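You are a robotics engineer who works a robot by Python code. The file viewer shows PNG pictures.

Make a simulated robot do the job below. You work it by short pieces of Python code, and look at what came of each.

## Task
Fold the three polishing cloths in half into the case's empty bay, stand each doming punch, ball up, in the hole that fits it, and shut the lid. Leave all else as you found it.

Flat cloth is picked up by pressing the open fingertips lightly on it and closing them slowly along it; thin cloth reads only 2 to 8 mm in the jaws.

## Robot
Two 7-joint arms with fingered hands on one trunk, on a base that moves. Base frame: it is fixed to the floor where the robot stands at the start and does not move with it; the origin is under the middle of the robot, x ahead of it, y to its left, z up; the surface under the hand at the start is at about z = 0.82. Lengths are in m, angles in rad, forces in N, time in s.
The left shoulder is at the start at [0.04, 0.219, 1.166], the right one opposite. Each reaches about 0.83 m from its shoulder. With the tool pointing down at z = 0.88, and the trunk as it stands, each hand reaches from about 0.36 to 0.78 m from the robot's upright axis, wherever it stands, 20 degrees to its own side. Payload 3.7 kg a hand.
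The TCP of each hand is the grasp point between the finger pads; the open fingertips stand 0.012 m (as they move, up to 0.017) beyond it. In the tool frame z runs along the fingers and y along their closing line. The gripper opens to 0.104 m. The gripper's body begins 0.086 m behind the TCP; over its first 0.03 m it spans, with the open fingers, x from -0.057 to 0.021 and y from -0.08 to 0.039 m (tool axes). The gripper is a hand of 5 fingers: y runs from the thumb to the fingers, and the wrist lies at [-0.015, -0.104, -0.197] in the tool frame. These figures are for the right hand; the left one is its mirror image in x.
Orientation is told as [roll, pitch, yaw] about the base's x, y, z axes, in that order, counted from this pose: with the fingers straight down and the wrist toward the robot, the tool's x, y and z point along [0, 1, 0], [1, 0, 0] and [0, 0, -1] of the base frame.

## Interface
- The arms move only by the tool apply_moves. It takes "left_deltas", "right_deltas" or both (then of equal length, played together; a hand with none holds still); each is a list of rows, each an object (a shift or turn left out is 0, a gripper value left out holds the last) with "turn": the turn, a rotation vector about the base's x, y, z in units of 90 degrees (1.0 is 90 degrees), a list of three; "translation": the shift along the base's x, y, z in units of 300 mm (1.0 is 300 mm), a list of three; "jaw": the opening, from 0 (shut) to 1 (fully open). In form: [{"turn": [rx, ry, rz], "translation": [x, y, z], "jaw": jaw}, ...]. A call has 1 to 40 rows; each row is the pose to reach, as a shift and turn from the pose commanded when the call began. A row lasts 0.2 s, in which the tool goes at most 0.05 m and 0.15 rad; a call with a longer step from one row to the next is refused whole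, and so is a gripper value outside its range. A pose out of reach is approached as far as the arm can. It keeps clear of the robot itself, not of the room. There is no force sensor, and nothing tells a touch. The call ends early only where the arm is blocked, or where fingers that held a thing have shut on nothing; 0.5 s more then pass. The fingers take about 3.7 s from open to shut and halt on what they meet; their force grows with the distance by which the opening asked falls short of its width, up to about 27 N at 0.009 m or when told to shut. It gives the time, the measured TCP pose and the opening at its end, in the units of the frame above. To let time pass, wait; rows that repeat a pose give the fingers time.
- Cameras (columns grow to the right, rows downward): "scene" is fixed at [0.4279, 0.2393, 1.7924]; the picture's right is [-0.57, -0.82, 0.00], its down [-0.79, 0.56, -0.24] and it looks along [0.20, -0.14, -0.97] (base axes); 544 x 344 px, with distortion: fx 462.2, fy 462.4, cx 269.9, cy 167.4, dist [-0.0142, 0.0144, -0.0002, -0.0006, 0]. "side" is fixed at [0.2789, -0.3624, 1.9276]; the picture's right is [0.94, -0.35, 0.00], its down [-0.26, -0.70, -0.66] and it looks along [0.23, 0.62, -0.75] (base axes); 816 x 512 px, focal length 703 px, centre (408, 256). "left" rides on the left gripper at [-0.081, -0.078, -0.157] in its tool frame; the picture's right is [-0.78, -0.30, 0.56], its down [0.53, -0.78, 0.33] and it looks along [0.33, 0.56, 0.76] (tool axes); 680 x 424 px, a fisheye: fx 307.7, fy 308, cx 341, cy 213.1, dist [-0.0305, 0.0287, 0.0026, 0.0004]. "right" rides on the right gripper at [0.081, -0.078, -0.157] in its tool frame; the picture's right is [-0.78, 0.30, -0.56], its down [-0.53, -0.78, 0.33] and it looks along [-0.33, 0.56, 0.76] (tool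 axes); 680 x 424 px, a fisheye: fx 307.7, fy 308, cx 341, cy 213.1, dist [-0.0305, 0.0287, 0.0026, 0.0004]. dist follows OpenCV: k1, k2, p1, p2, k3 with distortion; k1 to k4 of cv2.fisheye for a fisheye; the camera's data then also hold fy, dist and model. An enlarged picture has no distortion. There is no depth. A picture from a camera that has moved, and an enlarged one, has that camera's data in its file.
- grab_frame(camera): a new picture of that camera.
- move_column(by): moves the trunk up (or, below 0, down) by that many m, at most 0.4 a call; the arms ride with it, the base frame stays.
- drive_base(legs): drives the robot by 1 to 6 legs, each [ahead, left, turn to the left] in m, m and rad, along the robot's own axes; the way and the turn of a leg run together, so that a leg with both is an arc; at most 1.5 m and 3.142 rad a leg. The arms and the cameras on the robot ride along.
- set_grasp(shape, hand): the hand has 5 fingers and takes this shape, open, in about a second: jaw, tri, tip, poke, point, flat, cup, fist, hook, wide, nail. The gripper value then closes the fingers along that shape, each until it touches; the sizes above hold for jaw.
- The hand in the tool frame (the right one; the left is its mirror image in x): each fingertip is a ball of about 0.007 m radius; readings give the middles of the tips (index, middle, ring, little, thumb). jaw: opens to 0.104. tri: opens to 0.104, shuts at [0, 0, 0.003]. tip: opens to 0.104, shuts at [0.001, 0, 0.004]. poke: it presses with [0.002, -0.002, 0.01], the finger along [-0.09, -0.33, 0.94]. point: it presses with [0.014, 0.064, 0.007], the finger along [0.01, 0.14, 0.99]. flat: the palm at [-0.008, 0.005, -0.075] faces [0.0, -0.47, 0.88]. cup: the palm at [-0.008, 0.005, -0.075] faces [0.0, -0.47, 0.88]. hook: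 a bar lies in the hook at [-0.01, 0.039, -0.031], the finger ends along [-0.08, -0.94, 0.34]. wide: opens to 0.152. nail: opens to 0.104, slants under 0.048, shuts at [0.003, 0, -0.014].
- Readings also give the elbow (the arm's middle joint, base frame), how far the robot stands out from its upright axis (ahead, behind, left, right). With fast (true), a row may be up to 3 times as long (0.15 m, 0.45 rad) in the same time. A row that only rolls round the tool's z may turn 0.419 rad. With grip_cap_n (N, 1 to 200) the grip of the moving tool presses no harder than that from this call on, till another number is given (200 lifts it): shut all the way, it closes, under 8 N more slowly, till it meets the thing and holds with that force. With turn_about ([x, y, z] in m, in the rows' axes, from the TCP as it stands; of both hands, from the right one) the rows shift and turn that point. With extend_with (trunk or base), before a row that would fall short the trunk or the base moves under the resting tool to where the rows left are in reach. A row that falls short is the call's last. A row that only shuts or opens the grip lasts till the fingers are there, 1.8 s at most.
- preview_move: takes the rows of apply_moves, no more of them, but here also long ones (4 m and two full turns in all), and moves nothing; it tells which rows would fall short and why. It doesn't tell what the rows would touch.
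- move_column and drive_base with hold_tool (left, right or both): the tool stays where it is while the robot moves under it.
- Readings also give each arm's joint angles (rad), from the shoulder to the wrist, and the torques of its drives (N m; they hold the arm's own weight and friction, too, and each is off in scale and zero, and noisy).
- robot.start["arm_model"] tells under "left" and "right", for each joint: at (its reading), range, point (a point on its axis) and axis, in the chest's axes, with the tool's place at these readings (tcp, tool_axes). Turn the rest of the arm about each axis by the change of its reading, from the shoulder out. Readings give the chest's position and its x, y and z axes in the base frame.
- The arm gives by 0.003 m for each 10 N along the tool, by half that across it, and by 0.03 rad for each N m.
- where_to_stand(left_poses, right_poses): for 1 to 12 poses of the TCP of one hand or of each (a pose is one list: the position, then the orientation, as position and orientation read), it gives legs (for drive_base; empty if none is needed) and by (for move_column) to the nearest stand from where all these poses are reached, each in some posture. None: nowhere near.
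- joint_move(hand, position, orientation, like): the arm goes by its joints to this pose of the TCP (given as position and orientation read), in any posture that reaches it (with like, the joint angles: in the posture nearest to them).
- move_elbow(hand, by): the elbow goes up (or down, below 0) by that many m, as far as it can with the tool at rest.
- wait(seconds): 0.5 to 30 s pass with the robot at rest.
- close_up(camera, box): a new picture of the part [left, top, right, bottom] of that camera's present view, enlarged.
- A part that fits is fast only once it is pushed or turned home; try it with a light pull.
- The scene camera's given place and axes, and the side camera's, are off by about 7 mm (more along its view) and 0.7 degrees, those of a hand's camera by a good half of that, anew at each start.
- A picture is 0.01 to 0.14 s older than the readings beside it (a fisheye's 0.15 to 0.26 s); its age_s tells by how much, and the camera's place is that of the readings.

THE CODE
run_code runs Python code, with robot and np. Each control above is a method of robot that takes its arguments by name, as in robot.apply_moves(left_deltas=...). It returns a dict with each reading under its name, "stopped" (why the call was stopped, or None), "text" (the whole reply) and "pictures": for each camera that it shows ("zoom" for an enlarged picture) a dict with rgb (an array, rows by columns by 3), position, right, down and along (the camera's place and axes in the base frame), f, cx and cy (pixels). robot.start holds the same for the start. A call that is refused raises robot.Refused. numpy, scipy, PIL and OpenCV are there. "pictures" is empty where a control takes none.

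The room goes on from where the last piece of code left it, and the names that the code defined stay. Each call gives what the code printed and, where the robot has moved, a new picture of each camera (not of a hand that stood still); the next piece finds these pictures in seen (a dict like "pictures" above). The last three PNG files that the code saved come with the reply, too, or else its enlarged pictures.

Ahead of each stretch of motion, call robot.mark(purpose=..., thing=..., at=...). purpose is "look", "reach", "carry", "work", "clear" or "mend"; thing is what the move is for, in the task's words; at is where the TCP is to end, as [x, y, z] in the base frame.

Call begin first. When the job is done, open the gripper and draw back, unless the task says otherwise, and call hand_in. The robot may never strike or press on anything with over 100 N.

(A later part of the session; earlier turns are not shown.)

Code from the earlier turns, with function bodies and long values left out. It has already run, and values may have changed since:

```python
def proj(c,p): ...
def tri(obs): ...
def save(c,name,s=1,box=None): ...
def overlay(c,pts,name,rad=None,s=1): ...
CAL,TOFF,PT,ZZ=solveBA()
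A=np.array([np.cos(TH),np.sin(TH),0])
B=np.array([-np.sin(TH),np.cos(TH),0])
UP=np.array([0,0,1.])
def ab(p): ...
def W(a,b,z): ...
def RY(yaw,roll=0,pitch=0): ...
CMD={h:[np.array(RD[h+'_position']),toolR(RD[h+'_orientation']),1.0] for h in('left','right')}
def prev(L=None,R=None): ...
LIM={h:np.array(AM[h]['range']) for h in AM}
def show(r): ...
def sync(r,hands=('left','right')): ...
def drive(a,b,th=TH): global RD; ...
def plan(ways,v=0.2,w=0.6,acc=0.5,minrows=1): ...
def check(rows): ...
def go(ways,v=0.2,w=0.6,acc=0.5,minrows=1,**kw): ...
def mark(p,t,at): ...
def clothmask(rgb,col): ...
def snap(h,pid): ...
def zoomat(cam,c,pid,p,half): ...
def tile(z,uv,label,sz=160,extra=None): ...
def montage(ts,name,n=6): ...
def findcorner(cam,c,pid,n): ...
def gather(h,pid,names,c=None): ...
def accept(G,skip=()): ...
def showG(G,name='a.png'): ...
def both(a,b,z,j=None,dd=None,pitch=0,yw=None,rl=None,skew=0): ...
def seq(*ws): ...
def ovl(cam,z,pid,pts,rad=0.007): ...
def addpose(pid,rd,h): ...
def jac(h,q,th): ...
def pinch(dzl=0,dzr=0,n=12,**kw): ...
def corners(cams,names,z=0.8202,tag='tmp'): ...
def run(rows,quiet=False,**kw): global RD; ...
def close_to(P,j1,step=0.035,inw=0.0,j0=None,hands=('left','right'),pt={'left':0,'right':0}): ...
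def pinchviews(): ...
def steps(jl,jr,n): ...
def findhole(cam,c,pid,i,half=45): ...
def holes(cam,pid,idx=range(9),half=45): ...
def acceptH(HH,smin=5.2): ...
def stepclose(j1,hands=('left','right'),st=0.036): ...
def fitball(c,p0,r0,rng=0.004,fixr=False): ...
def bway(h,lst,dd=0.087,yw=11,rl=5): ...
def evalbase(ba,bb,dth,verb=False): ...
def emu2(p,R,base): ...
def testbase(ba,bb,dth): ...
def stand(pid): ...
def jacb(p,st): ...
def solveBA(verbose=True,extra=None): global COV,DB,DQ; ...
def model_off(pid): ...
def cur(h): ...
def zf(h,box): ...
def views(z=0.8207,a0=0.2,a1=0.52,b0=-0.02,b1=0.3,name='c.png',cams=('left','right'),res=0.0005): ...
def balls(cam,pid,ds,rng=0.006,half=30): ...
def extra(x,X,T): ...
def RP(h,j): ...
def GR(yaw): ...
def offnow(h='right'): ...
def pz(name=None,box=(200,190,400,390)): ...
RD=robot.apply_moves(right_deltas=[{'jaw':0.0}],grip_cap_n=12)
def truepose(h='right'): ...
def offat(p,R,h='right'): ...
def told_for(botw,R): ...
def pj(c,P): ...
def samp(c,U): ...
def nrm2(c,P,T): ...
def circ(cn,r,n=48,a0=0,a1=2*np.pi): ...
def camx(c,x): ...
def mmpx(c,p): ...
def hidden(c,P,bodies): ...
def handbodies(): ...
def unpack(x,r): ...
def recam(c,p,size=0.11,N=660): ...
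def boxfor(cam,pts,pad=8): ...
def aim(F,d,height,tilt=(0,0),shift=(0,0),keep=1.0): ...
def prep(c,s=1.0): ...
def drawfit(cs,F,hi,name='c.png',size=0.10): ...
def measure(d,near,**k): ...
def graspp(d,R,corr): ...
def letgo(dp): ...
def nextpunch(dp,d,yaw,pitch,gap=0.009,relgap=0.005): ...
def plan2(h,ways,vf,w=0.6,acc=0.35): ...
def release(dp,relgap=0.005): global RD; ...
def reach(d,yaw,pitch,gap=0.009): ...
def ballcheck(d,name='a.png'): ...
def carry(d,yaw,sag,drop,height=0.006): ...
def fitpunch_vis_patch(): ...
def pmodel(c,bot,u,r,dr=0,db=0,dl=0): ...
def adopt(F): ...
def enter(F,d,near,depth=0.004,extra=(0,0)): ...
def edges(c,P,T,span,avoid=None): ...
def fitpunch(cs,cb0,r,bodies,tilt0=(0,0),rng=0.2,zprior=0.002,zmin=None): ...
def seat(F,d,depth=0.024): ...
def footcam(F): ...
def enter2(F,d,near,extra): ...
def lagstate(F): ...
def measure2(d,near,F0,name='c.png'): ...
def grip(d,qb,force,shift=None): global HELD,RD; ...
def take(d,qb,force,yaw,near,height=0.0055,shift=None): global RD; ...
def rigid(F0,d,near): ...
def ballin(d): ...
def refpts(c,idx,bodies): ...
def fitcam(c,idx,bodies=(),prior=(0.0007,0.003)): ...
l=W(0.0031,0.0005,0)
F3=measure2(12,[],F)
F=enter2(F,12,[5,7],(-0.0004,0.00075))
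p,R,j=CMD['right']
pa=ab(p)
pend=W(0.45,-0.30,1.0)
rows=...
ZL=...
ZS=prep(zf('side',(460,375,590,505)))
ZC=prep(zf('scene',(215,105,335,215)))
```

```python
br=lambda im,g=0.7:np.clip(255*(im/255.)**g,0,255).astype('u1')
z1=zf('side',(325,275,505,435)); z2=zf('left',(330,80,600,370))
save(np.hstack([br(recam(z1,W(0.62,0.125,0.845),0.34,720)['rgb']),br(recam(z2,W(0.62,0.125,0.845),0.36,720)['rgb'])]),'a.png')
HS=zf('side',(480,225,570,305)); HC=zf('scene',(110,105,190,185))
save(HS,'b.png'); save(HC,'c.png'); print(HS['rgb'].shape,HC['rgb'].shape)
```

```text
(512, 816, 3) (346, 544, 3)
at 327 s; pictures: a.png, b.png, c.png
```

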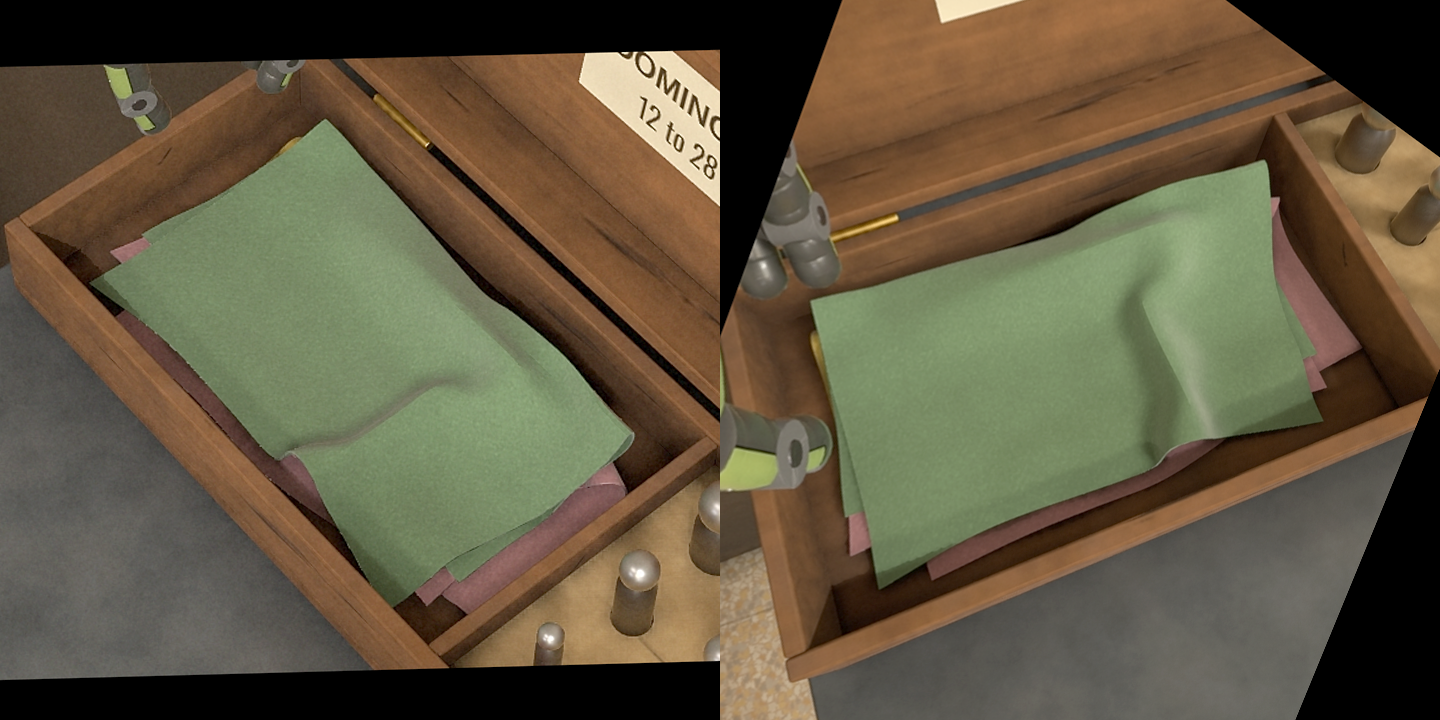

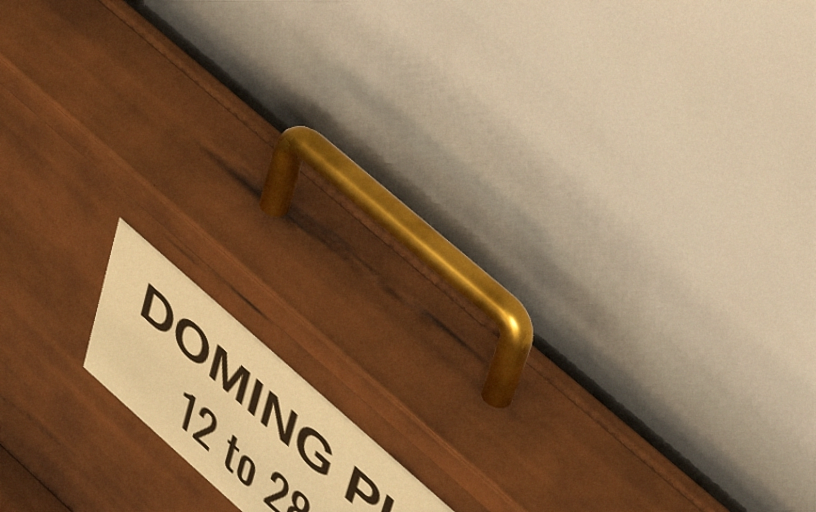

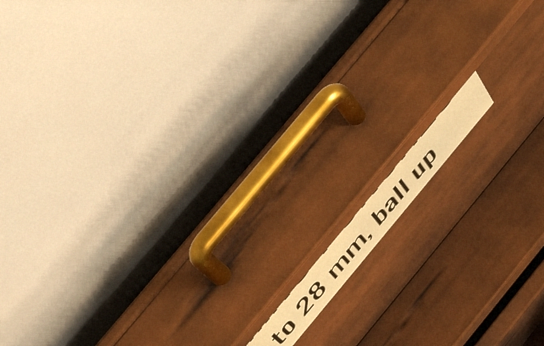

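```python
v1=recam(z1,W(0.62,0.125,0.845),0.34,720); v2=recam(z2,W(0.62,0.125,0.845),0.36,720); Q={}
for n,p1,p2 in (('topL',(91,283),(160,588)),('botL',(141,235),(127,516)),('topR',(392,607),(602,421)),('botR',(458,582),(595,356)),('foldL',(326,119),(91,300)),('foldR',(633,437),(546,161)),('pinkbotL',(111,250),(131,555)),('pinktopL',(114,316),(213,580)),('pinktopR',(427,605),(606,386))):
    q,e=tri([(v1,*p1),(v2,*p2)]); Q[n]=q; print(n,ab(q).round(4),e)
print('corner gaps',np.linalg.norm(Q['topL']-Q['botL']),np.linalg.norm(Q['topR']-Q['botR']))
for n,p1,p2 in (('barL',(292,133),(195,253)),('barR',(522,322),(336,88)),('footL',(274,207),(219,276)),('footR',(497,397),(354,116))):
    q,e=tri([(HS,*p1),(HC,*p2)]); Q[n]=q; print(n,ab(q).round(4),e)
print('bar dia',32/HS['f']*np.linalg.norm(Q['barR']-HS['position']))
```

```text
topL [0.5539 0.2492 0.8335] [0.0004 0.0004]
botL [0.5896 0.2547 0.8364] [0.0009 0.0009]
topR [0.5503 0.0207 0.8301] [0.0009 0.0009]
botR [0.5808 0.0093 0.8347] [0. 0.]
foldL [0.6936 0.239  0.8585] [0.0001 0.0001]
foldR [ 0.6762 -0.0004  0.873 ] [0.0005 0.0005]
pinkbotL [0.5723 0.2571 0.8362] [0.0004 0.0004]
pinktopL [0.5486 0.2245 0.8375] [0.0004 0.0004]
pinktopR [0.5643 0.0107 0.8313] [0.0006 0.0006]
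corner gaps 0.036184484577870074 0.03290384197131978
barL [0.7639 0.0745 1.0803] [0.0005 0.0005]
barR [ 0.7636 -0.0059  1.0813] [0.0001 0.0001]
footL [0.7617 0.075  1.0529] [0.0002 0.0002]
footR [ 0.7615 -0.0052  1.0532] [0.0002 0.0002]
bar dia 0.007947086519991353
at 327 s; pictures: none, as the robot has not moved
```

```python
HG=np.array([0.7128,0.873]); BAR=np.array([0.7638,1.0808]); BB_=0.019
def barat(t):
    "bar after the lid has turned t degrees toward shut"
    c,s=np.cos(np.radians(t)),np.sin(np.radians(t)); v=BAR-HG; q=HG+np.array([c*v[0]-s*v[1],s*v[0]+c*v[1]]); return W(q[0],BB_,q[1])
def lidpose(t,pitch,inb=np.array([0,0,-0.005]),yaw=0):
    R=RY(yaw,0,pitch); p=barat(t)-R@inb; o,q=offat(p,R,'left'); return p-o[:3],R,q
pg,Rg,q=lidpose(0,-33); print(ab(pg),q.round(2))
pre=pg-Rg[:,2]*0.03
L=[(W(0.625,0.17,1.04),RY(-7,-3,-10),None),(W(0.70,0.055,1.112),RY(-2,0,-28),None),(pre,Rg,None),(pg,Rg,None)]
for t in range(14,99,14):
    p,R,q=lidpose(t,-33-7*t/98); L.append((p,R,None)); print(t,ab(p).round(4),q.round(2))
print(prev(L=L)[:1200]); print(LIM['left'].T)
```

```text
[0.7661 0.0167 1.071 ] [ 1.49  0.36 -1.35  1.16  0.46 -0.86  1.04]
14 [0.7149 0.0168 1.0782] [ 1.46  0.49 -1.34  1.47  0.4  -1.02  1.14]
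28 [0.6634 0.0168 1.0724] [ 1.42  0.59 -1.34  1.73  0.33 -1.15  1.23]
42 [0.615  0.0169 1.054 ] [ 1.36  0.67 -1.35  1.95  0.24 -1.26  1.32]
56 [0.5724 0.0169 1.0242] [ 1.26  0.73 -1.37  2.11  0.11 -1.34  1.39]
70 [0.5382 0.017  0.9846] [ 1.12  0.76 -1.4   2.21 -0.07 -1.38  1.44]
84 [0.5144 0.0172 0.9378] [ 0.96  0.77 -1.43  2.22 -0.27 -1.37  1.5 ]
98 [0.5024 0.0174 0.8867] [ 0.8   0.76 -1.44  2.15 -0.47 -1.31  1.55]
every row is in reach
left fingertips at the last pose, as now bent (base frame): [[0.498, 0.172, 0.901], [0.493, 0.189, 0.901], [0.485, 0.203, 0.905], [0.475, 0.216, 0.915], [0.455, 0.165, 0.866]]
[[-1.1519 -0.4014 -2.5656  0.0349 -2.8623 -2.0071 -3.002 ]
 [ 2.9671  2.5656  2.5656  2.5133  2.8623  2.0071  3.002 ]]
at 327 s; pictures: scene, side
```

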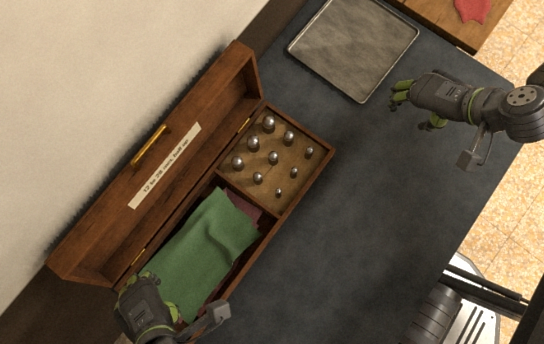

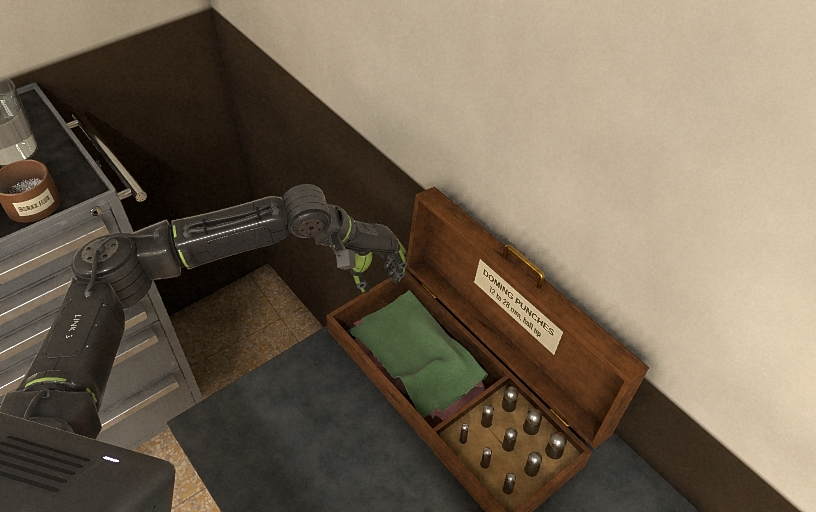

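```python
mark('reach',"handle of the case's lid",pg)
rows=plan2('left',[(W(0.622,0.18,1.03),RY(-8,-4,-8),0.34),(W(0.695,0.06,1.108),RY(-2,0,-27),0.22),(pre,Rg,0.18)],lambda q,t:0.18,w=0.5,acc=0.3)
run(rows); print(RD['left_fingertips'])
cl=cur('left'); zl=zf('left',boxfor('left',[Q['barL']+B*0.015,Q['barR']-B*0.015,Q['footL']-UP*0.01,Q['footR']-UP*0.01,W(*ab(RD['left_position']))+UP*0.03],12))
pt,Rt=truepose('left'); tp=pt+np.array(RD['left_fingertips'])@Rt.T
line=[Q['barL']+(Q['barR']-Q['barL'])*t for t in np.linspace(0,1,9)]+[Q['footL'],Q['footR']]
zl['rgb']=br(zl['rgb']); overlay(zl,line+list(tp),'a.png')
zs=zf('side',(470,205,570,305)); zs['rgb']=br(zs['rgb']); overlay(zs,line+list(tp),'b.png')
```

```text
t=330.2 stop=None base=[0.0551, -0.1111, 0.37] chest=[0.0536, -0.1088, 1.1681]
 left: ab=[0.7493 0.018  1.0963] d=[-0.518   1.2711  0.1325] dR=[ 0.22 -0.05 -0.2 ] open=0.0172 q=[1.527, 0.408, -1.367, 1.271, 0.489, -0.934, 1.061] tq=[19.04, -0.36, 8.28, 0.29, -0.74, 0.66, -0.03]
 right: ab=[ 0.4494 -0.3006  1.0002] d=[-0.5706 -0.5773  0.2   ] dR=[ 0.05 -0.18 -0.07] open=0.0436 q=[1.843, 1.052, -1.794, 2.412, -2.231, 1.424, -1.597] tq=[11.49, -0.02, 5.63, -0.79, -1.26, -0.24, 0.01]
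[[-0.0063, 0.016, 0.0045], [0.0114, 0.0172, 0.004], [0.0273, 0.0166, -0.0002], [0.043, 0.019, -0.0121], [-0.0001, -0.0169, 0.0025]]
at 330 s; pictures: scene, left, side, a.png, b.png
```

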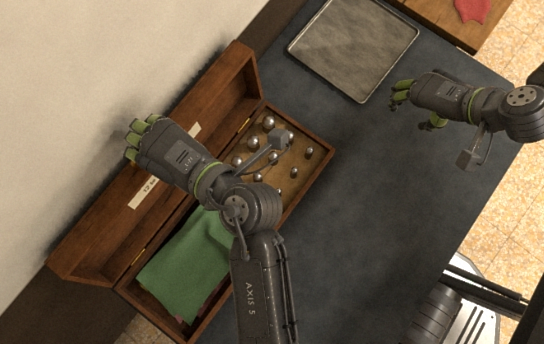

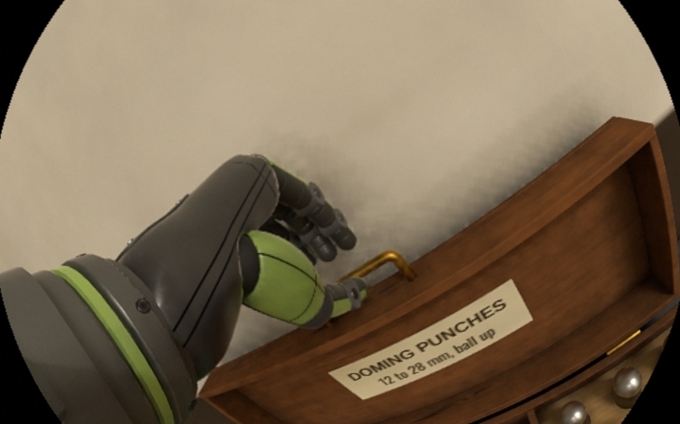

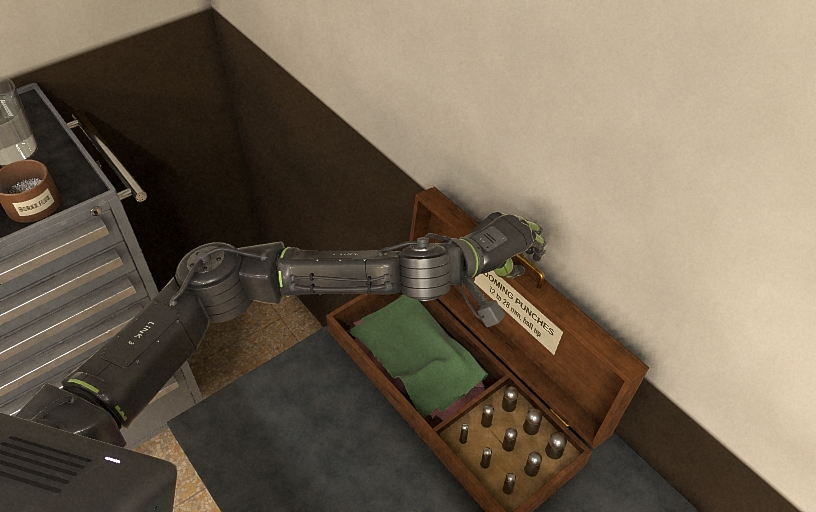

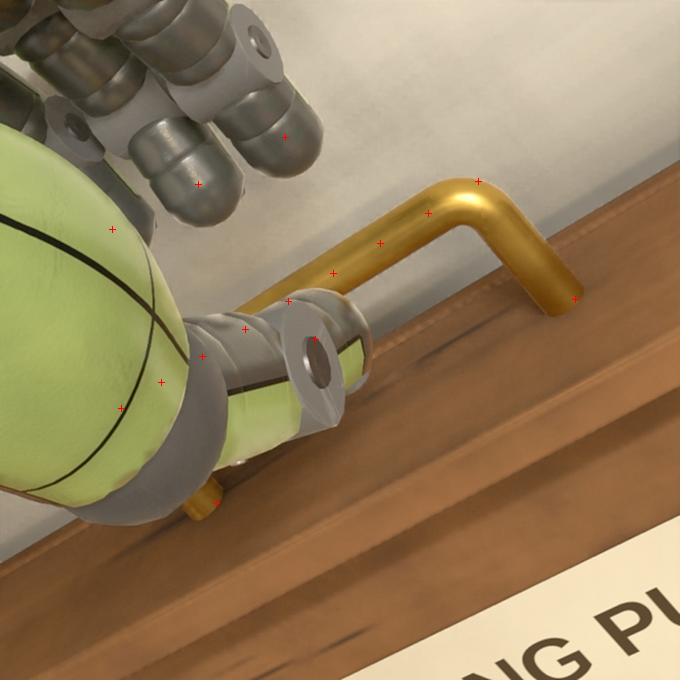

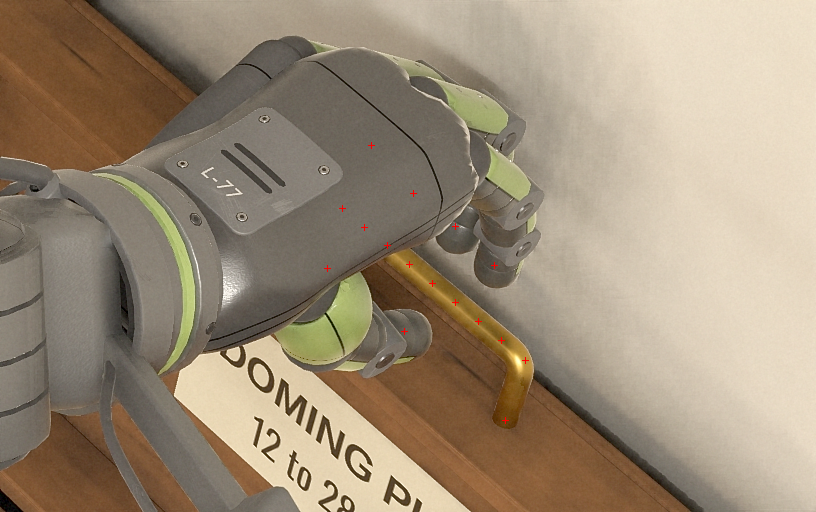

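```python
pg2=pg+W(0.0003,-0.0003,0.0005)
rows=plan2('left',[(pg2-Rg[:,2]*0.008,Rg,0.18),(pg2,Rg,0.15)],lambda q,t:0.04,acc=0.15); run(rows,quiet=True)
RD=robot.apply_moves(left_deltas=[{'jaw':0.0}],grip_cap_n=10); CMD['left'][2]=0.0; show(RD); print(RD['left_fingertips'])
def lidviews(t=0):
    zl=zf('left',(270,200,430,360)); pt,Rt=truepose('left'); tp=pt+np.array(RD['left_fingertips'])@Rt.T
    line=[barat(t)+B*x for x in np.linspace(-0.025,0.055,9)]
    zl['rgb']=br(zl['rgb']); overlay(zl,line+list(tp),'a.png')
    u,v=proj(cur('side'),barat(t)); zs=zf('side',(u-55,v-45,u+55,min(v+45,512))); zs['rgb']=br(zs['rgb']); overlay(zs,line+list(tp),'b.png')
lidviews()
```

```text
t=332.8 stop=None base=[0.0551, -0.1111, 0.37] chest=[0.0541, -0.1088, 1.168]
 left: ab=[0.7669 0.0167 1.071 ] d=[ 0.4728  0.2169 -0.5074] dR=[ 0.32  0.1  -0.22] open=0.0 q=[1.489, 0.363, -1.37, 1.169, 0.454, -0.862, 1.059] tq=[20.6, -0.56, 7.79, 0.49, -0.72, 0.52, 0.2]
 right: ab=[ 0.4497 -0.3009  1.    ] d=[-0.3461 -0.8594  0.    ] dR=[ 0.02 -0.07 -0.19] open=0.0436 q=[1.843, 1.054, -1.794, 2.412, -2.231, 1.424, -1.597] tq=[11.77, 0.15, 5.17, -0.04, -1.24, -0.2, 0.04]
[[-0.006, 0.0041, 0.0039], [0.0114, 0.0062, 0.0028], [0.0279, 0.0065, 0.0009], [0.0422, 0.0038, -0.0112], [-0.0009, -0.0084, 0.003]]
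at 333 s; pictures: scene, left, side, a.png, b.png
```

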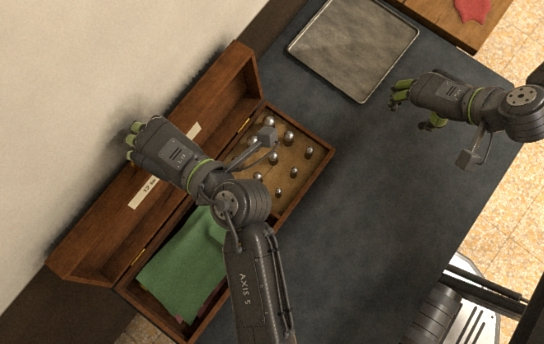

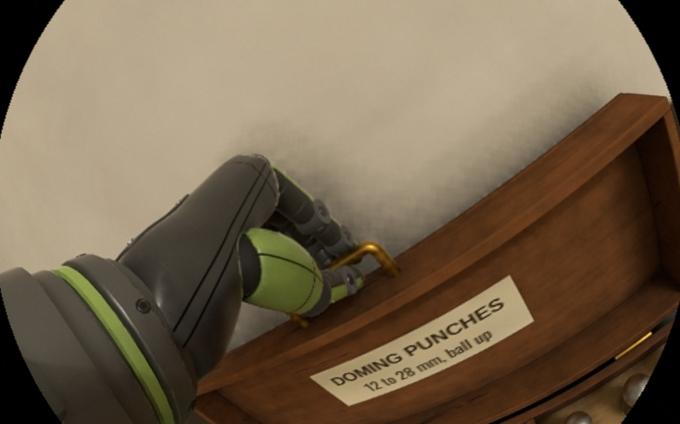

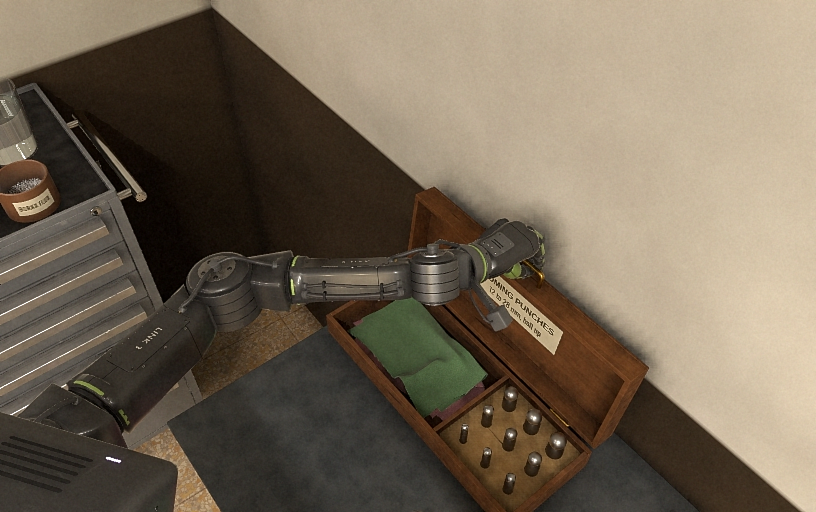

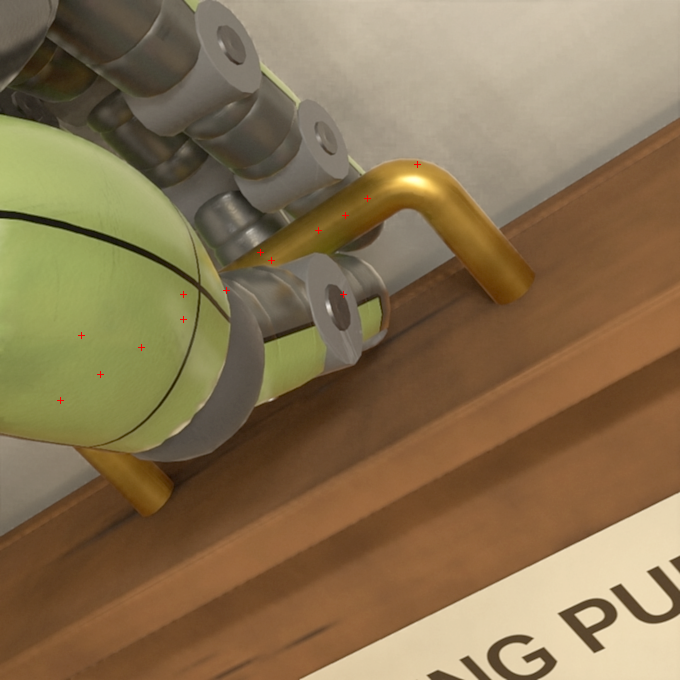

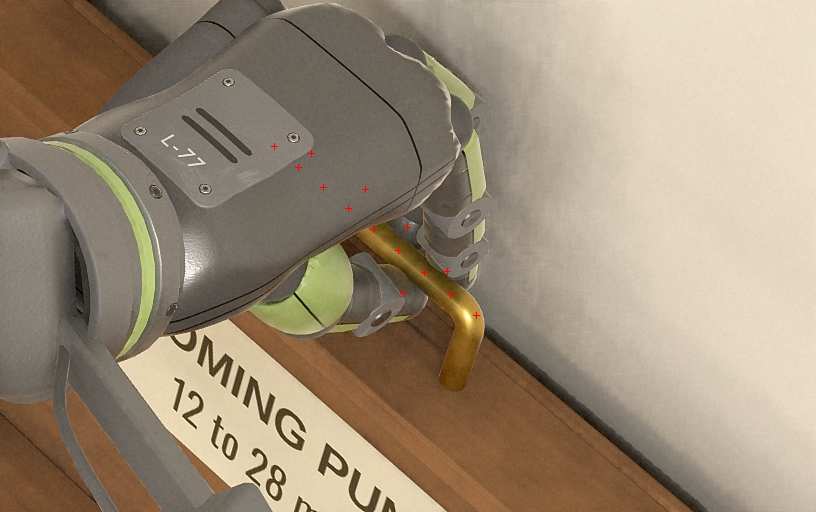

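```python
def lp(t): 
    p,R,q=lidpose(t,-33-8*t/98,inb=np.array([0,-0.0005,-0.006])); return p,R
p0,_=lp(0); dl=CMD['left'][0]-p0; print((ab(dl)*1000).round(1))
ways=[(lp(t)[0]+dl*max(0,1-t/30),lp(t)[1],0.0) for t in np.arange(6,91,6)]
mark('work',"case's lid",lp(98)[0])
rows=plan2('left',ways,lambda q,t:np.interp(t,[0,0.1,0.75,1],[0.05,0.09,0.09,0.05]),acc=0.12); run(rows); print(RD['left_fingertips'])
lidviews(90)
```

```text
[-0.7 -0.3  1. ]
t=338.0 stop=None base=[0.0551, -0.1111, 0.37] chest=[0.0538, -0.1084, 1.1682]
 left: ab=[0.5106 0.0184 0.9168] d=[1.6798 1.3331 0.7875] dR=[-0.2   0.07  0.16] open=0.0 q=[0.991, 0.761, -1.574, 2.192, -0.368, -1.389, 1.614] tq=[11.17, 0.23, 6.84, 2.84, -1.16, 0.17, 0.3]
 right: ab=[ 0.4497 -0.3004  0.9999] d=[-0.2885 -0.3528 -0.1   ] dR=[ 0.02 -0.07 -0.19] open=0.0436 q=[1.841, 1.052, -1.794, 2.412, -2.231, 1.422, -1.597] tq=[11.61, -0.02, 5.43, -0.68, -1.22, -0.2, 0.01]
[[-0.0068, 0.0047, 0.0051], [0.0106, 0.0056, 0.003], [0.0281, 0.0061, 0.0003], [0.0424, 0.0037, -0.0118], [-0.0008, -0.01, 0.004]]
at 338 s; pictures: scene, left, side, a.png, b.png
```

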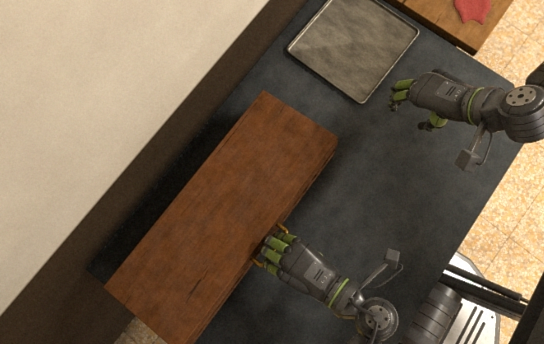

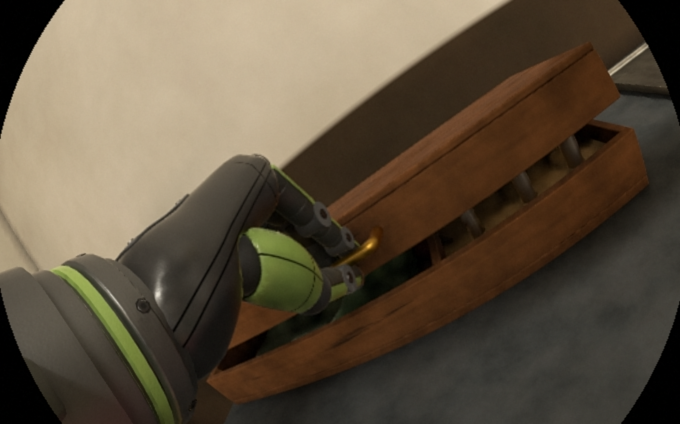

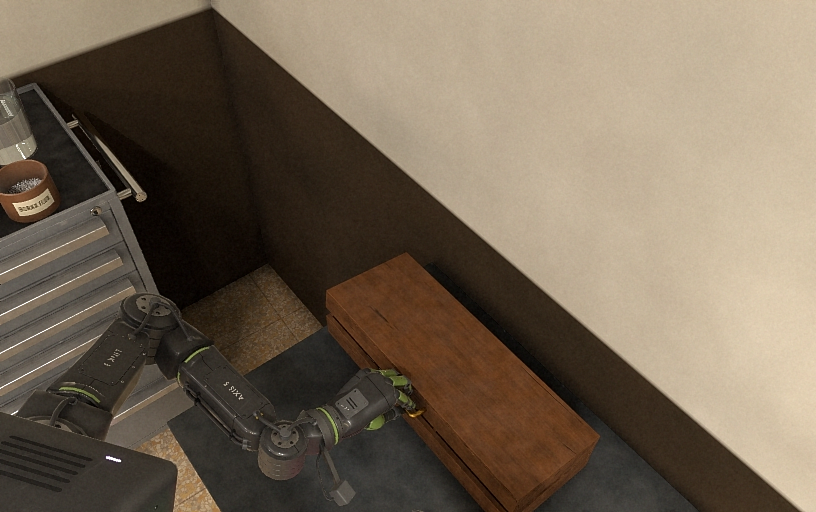

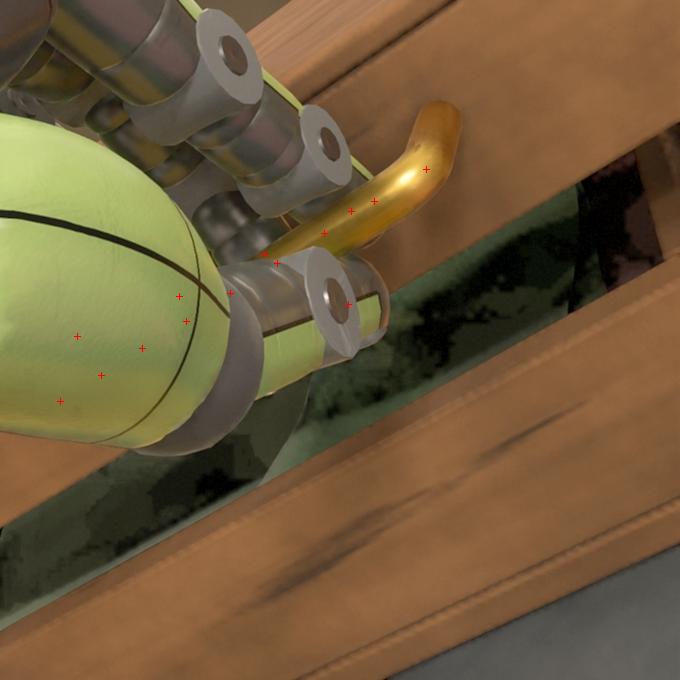

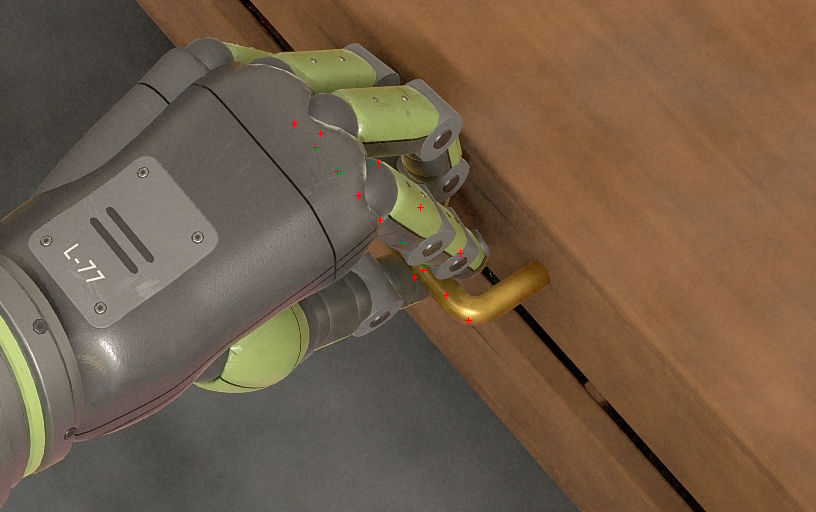

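```python
ways=[(lp(t)[0]+A*x,lp(t)[1],0.0) for t,x in ((93,0.001),(96,0.0015),(98.3,0.0018))]
rows=plan2('left',ways,lambda q,t:np.interp(t,[0,0.5,1],[0.035,0.03,0.012]),acc=0.1); run(rows); print(RD['left_fingertips'])
zl=zf('left',(380,60,680,300)); save(br(zl['rgb']),'a.png')
zs=zf('side',(470,400,620,512)); save(br(zs['rgb']),'b.png')
zr=zf('right',(0,0,300,240)); save(br(zr['rgb']),'c.png')
```

```text
t=340.0 stop=None base=[0.0551, -0.1111, 0.37] chest=[0.0529, -0.1089, 1.1674]
 left: ab=[0.5064 0.0183 0.8891] d=[1.1707 1.2359 3.6896] dR=[ 0.13 -0.14  0.21] open=0.0 q=[0.941, 0.747, -1.618, 2.138, -0.469, -1.372, 1.672] tq=[8.79, 1.65, 4.83, 2.55, -0.59, 0.06, 0.41]
 right: ab=[ 0.4495 -0.3004  1.0002] d=[-0.5095 -0.3868  0.2   ] dR=[ 0.05 -0.18 -0.07] open=0.0436 q=[1.843, 1.052, -1.792, 2.41, -2.229, 1.422, -1.599] tq=[11.69, -0.61, 5.37, -0.87, -1.31, -0.29, -0.02]
[[-0.0068, 0.0047, 0.0051], [0.0105, 0.0037, 0.0021], [0.0281, 0.0061, 0.0003], [0.0447, 0.0039, -0.0119], [0.0003, -0.008, 0.0033]]
at 340 s; pictures: scene, left, side, a.png, b.png, c.png
```

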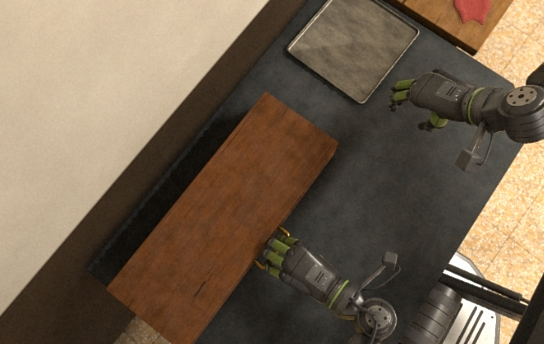

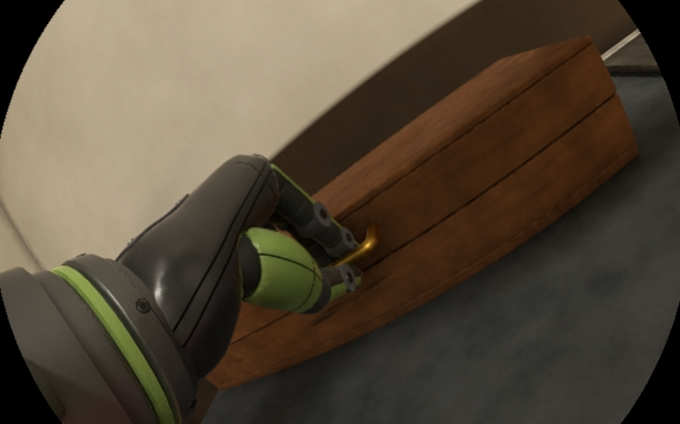

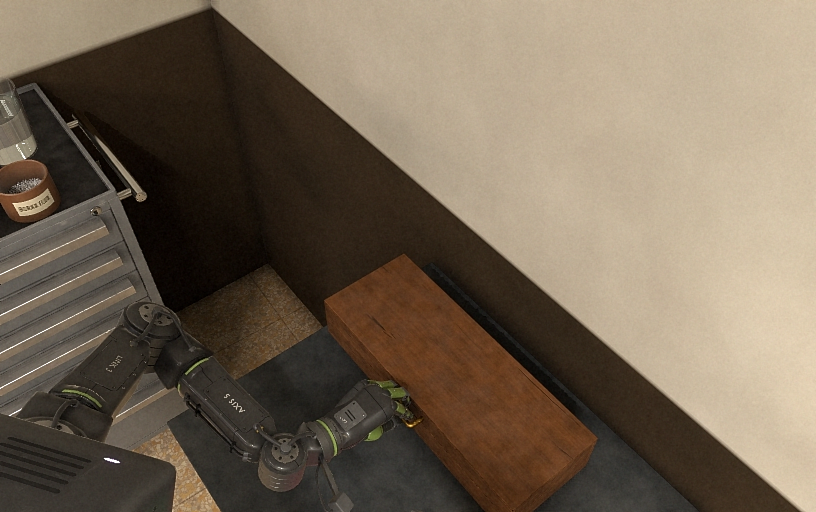

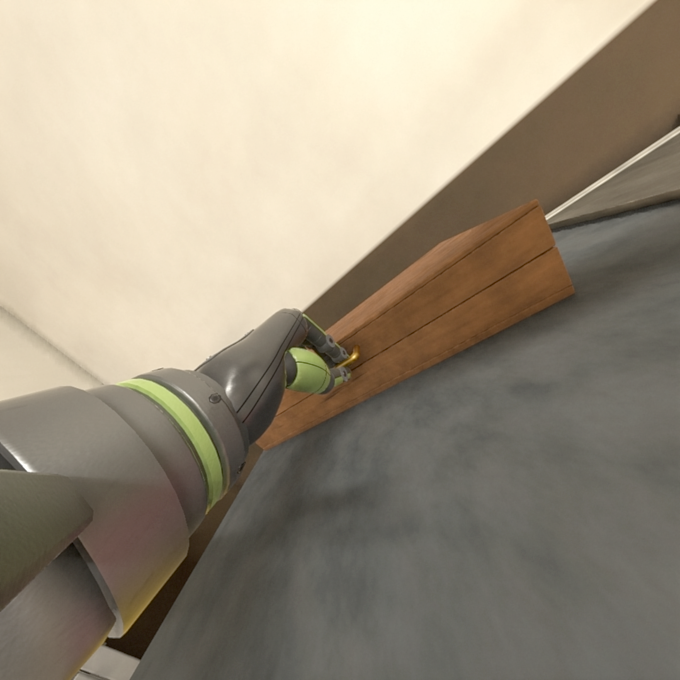

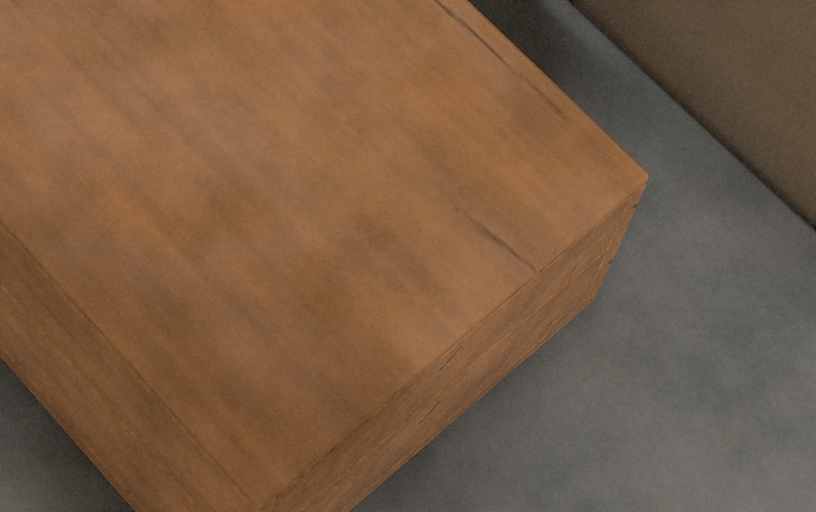

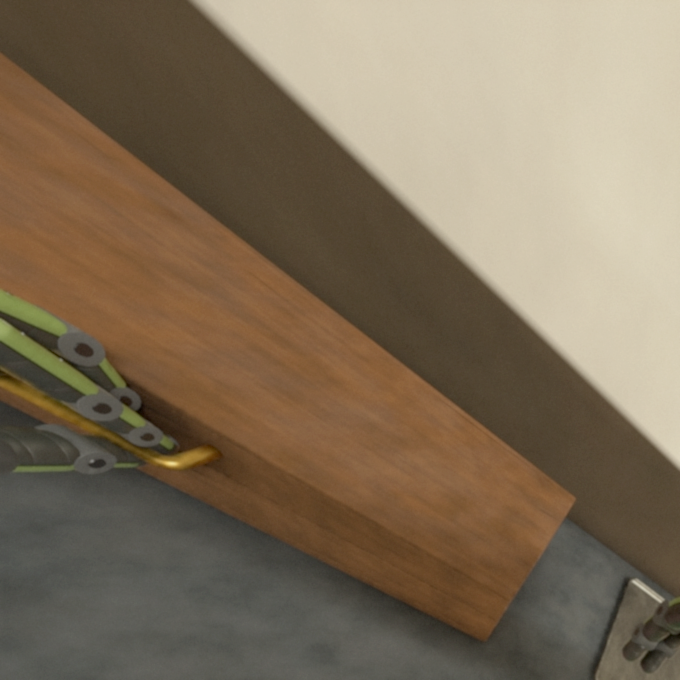

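```python
p,R,_=CMD['left']; p1=p+W(-0.0012,0.0005,0.0032); pend=W(0.44,0.13,1.0)
mark('clear',"handle of the case's lid",pend)
run({'left':[(p+(p1-p)*0.6,R,0.06),(p1,R,0.12),(p1,R,0.15)]},quiet=True); print(RD['stopped'],RD['left_opening'],RD['left_fingertips'])
if not RD['stopped'] and RD['left_opening']>0.010:
    zt=R[:,2]
    rows=plan2('left',[(p1-zt*0.012,R,0.15),(p1-zt*0.035,R,0.22),(W(0.458,0.06,0.96),RY(0,0,-30),0.45),(pend,RY(0,0,-20),0.65)],lambda q,t:np.interp(t,[0,0.15,0.35],[0.03,0.05,0.12]),acc=0.2)
    run(rows)
    zl=zf('left',(300,110,560,370)); save(br(zl['rgb']),'a.png')
    zs=zf('side',(315,240,615,512)); save(br(zs['rgb']),'b.png')
```

```text
None 0.0144 [[-0.006, 0.0151, 0.0036], [0.0109, 0.0136, 0.0032], [0.0273, 0.0163, -0.0005], [0.0419, 0.0169, -0.0118], [-0.0006, -0.0159, 0.0033]]
t=345.1 stop=None base=[0.0551, -0.1111, 0.37] chest=[0.0515, -0.1085, 1.1675]
 left: ab=[0.4405 0.1305 0.9996] d=[ 0.4776  0.4949 -0.4   ] dR=[-0.1  -0.03 -0.02] open=0.0664 q=[1.257, 1.265, -1.311, 2.484, 0.541, -1.244, 1.292] tq=[7.7, 1.34, 6.73, -0.21, -0.96, 0.3, 0.08]
 right: ab=[ 0.4495 -0.2998  1.0005] d=[-0.547   0.1504  0.5   ] dR=[-0.09 -0.1  -0.14] open=0.0436 q=[1.843, 1.051, -1.792, 2.405, -2.227, 1.421, -1.6] tq=[11.76, -0.02, 5.4, -0.64, -1.26, -0.25, -0.03]
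at 345 s; pictures: scene, left, side, a.png, b.png
```

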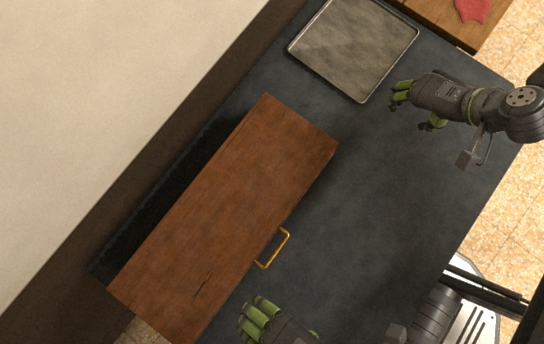

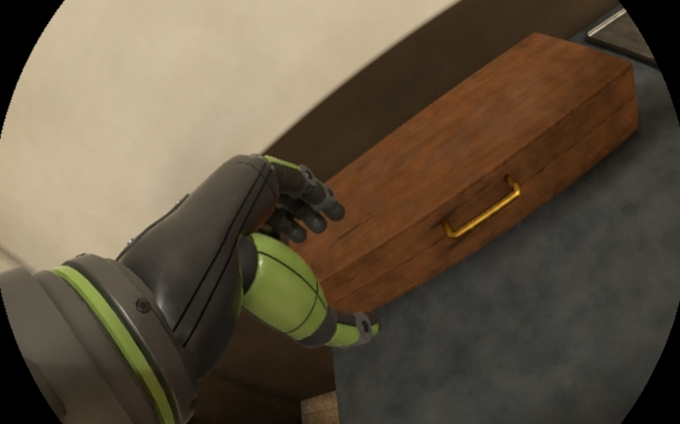

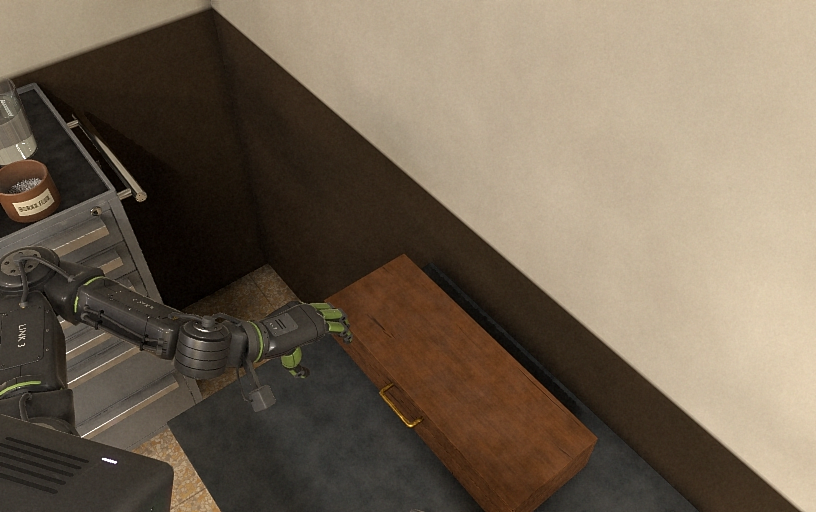

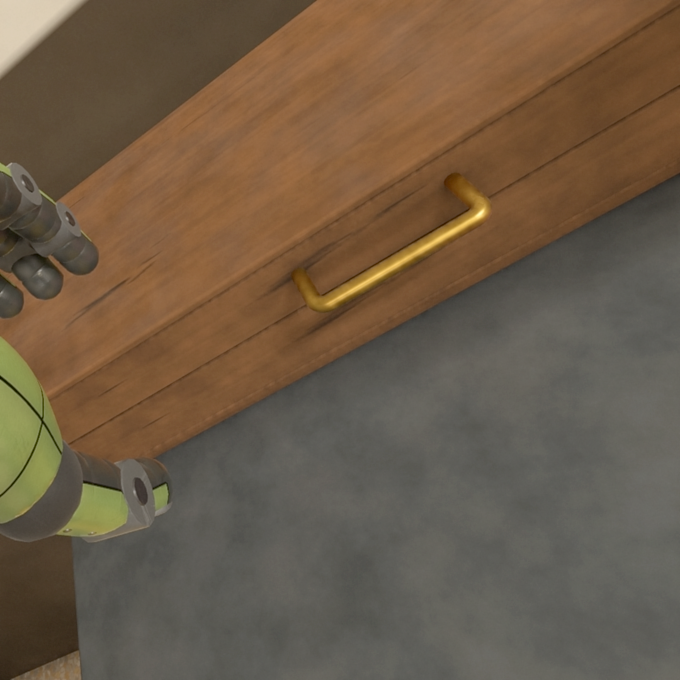

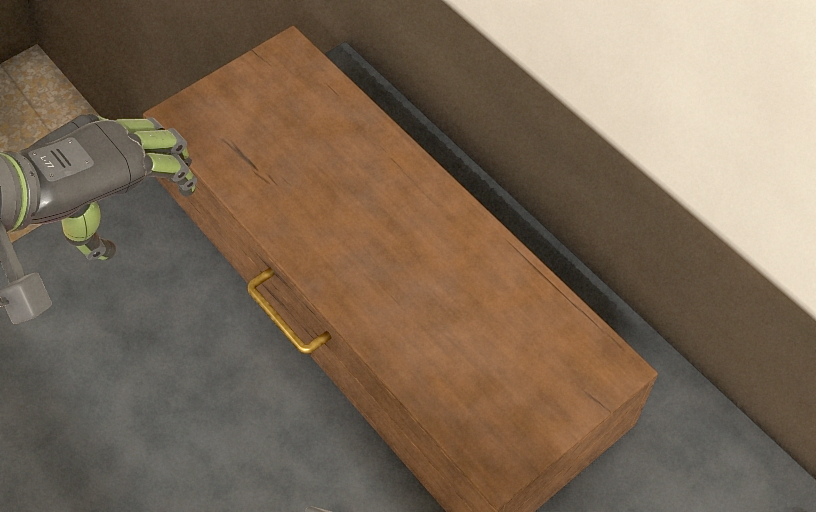

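```python
s0=robot.start['pictures']
a=np.hstack([s0['scene']['rgb'],robot.grab_frame(camera='scene')['pictures']['scene']['rgb']])
b=np.hstack([s0['side']['rgb'],robot.grab_frame(camera='side')['pictures']['side']['rgb']])
save(a,'a.png'); save(b,'b.png')
```

```text
at 345 s; pictures: a.png, b.png
```

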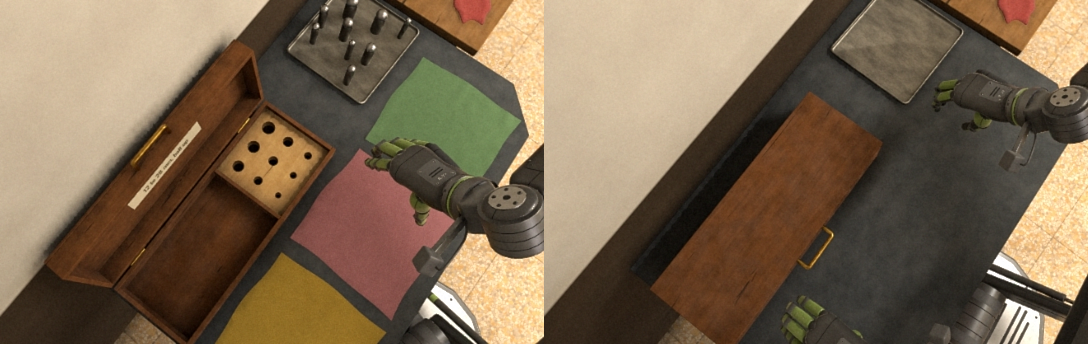

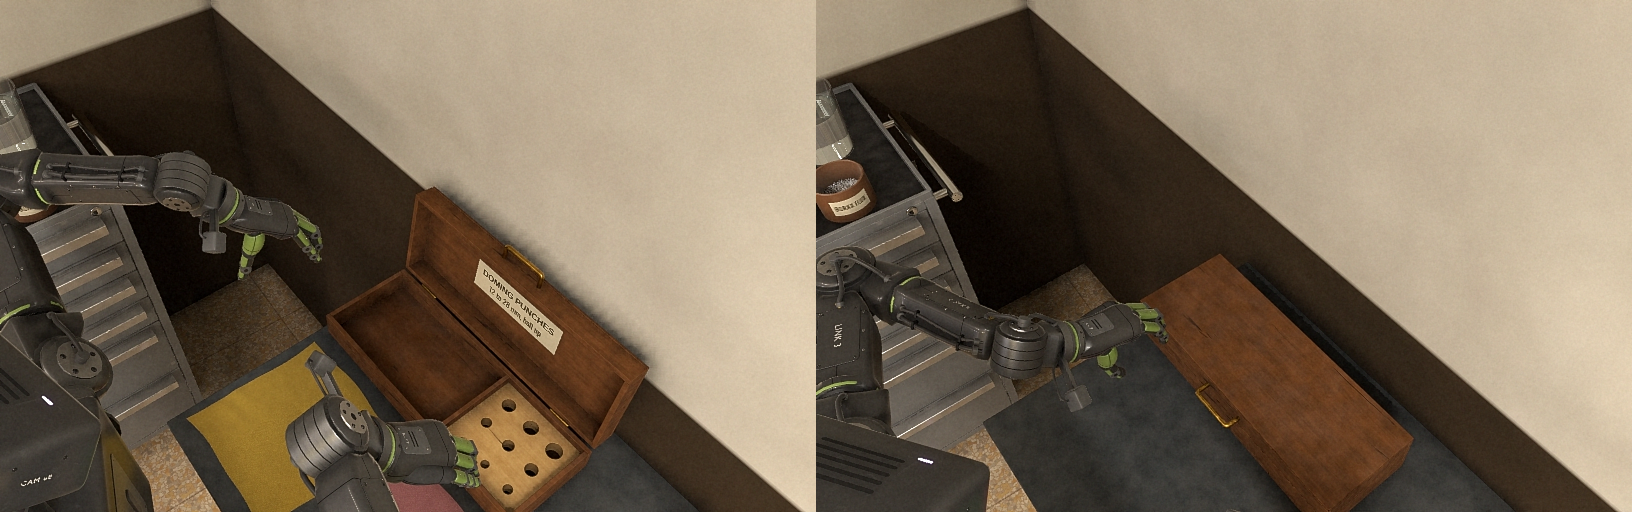

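Request:
hand_in()

```text
Handed in.
```

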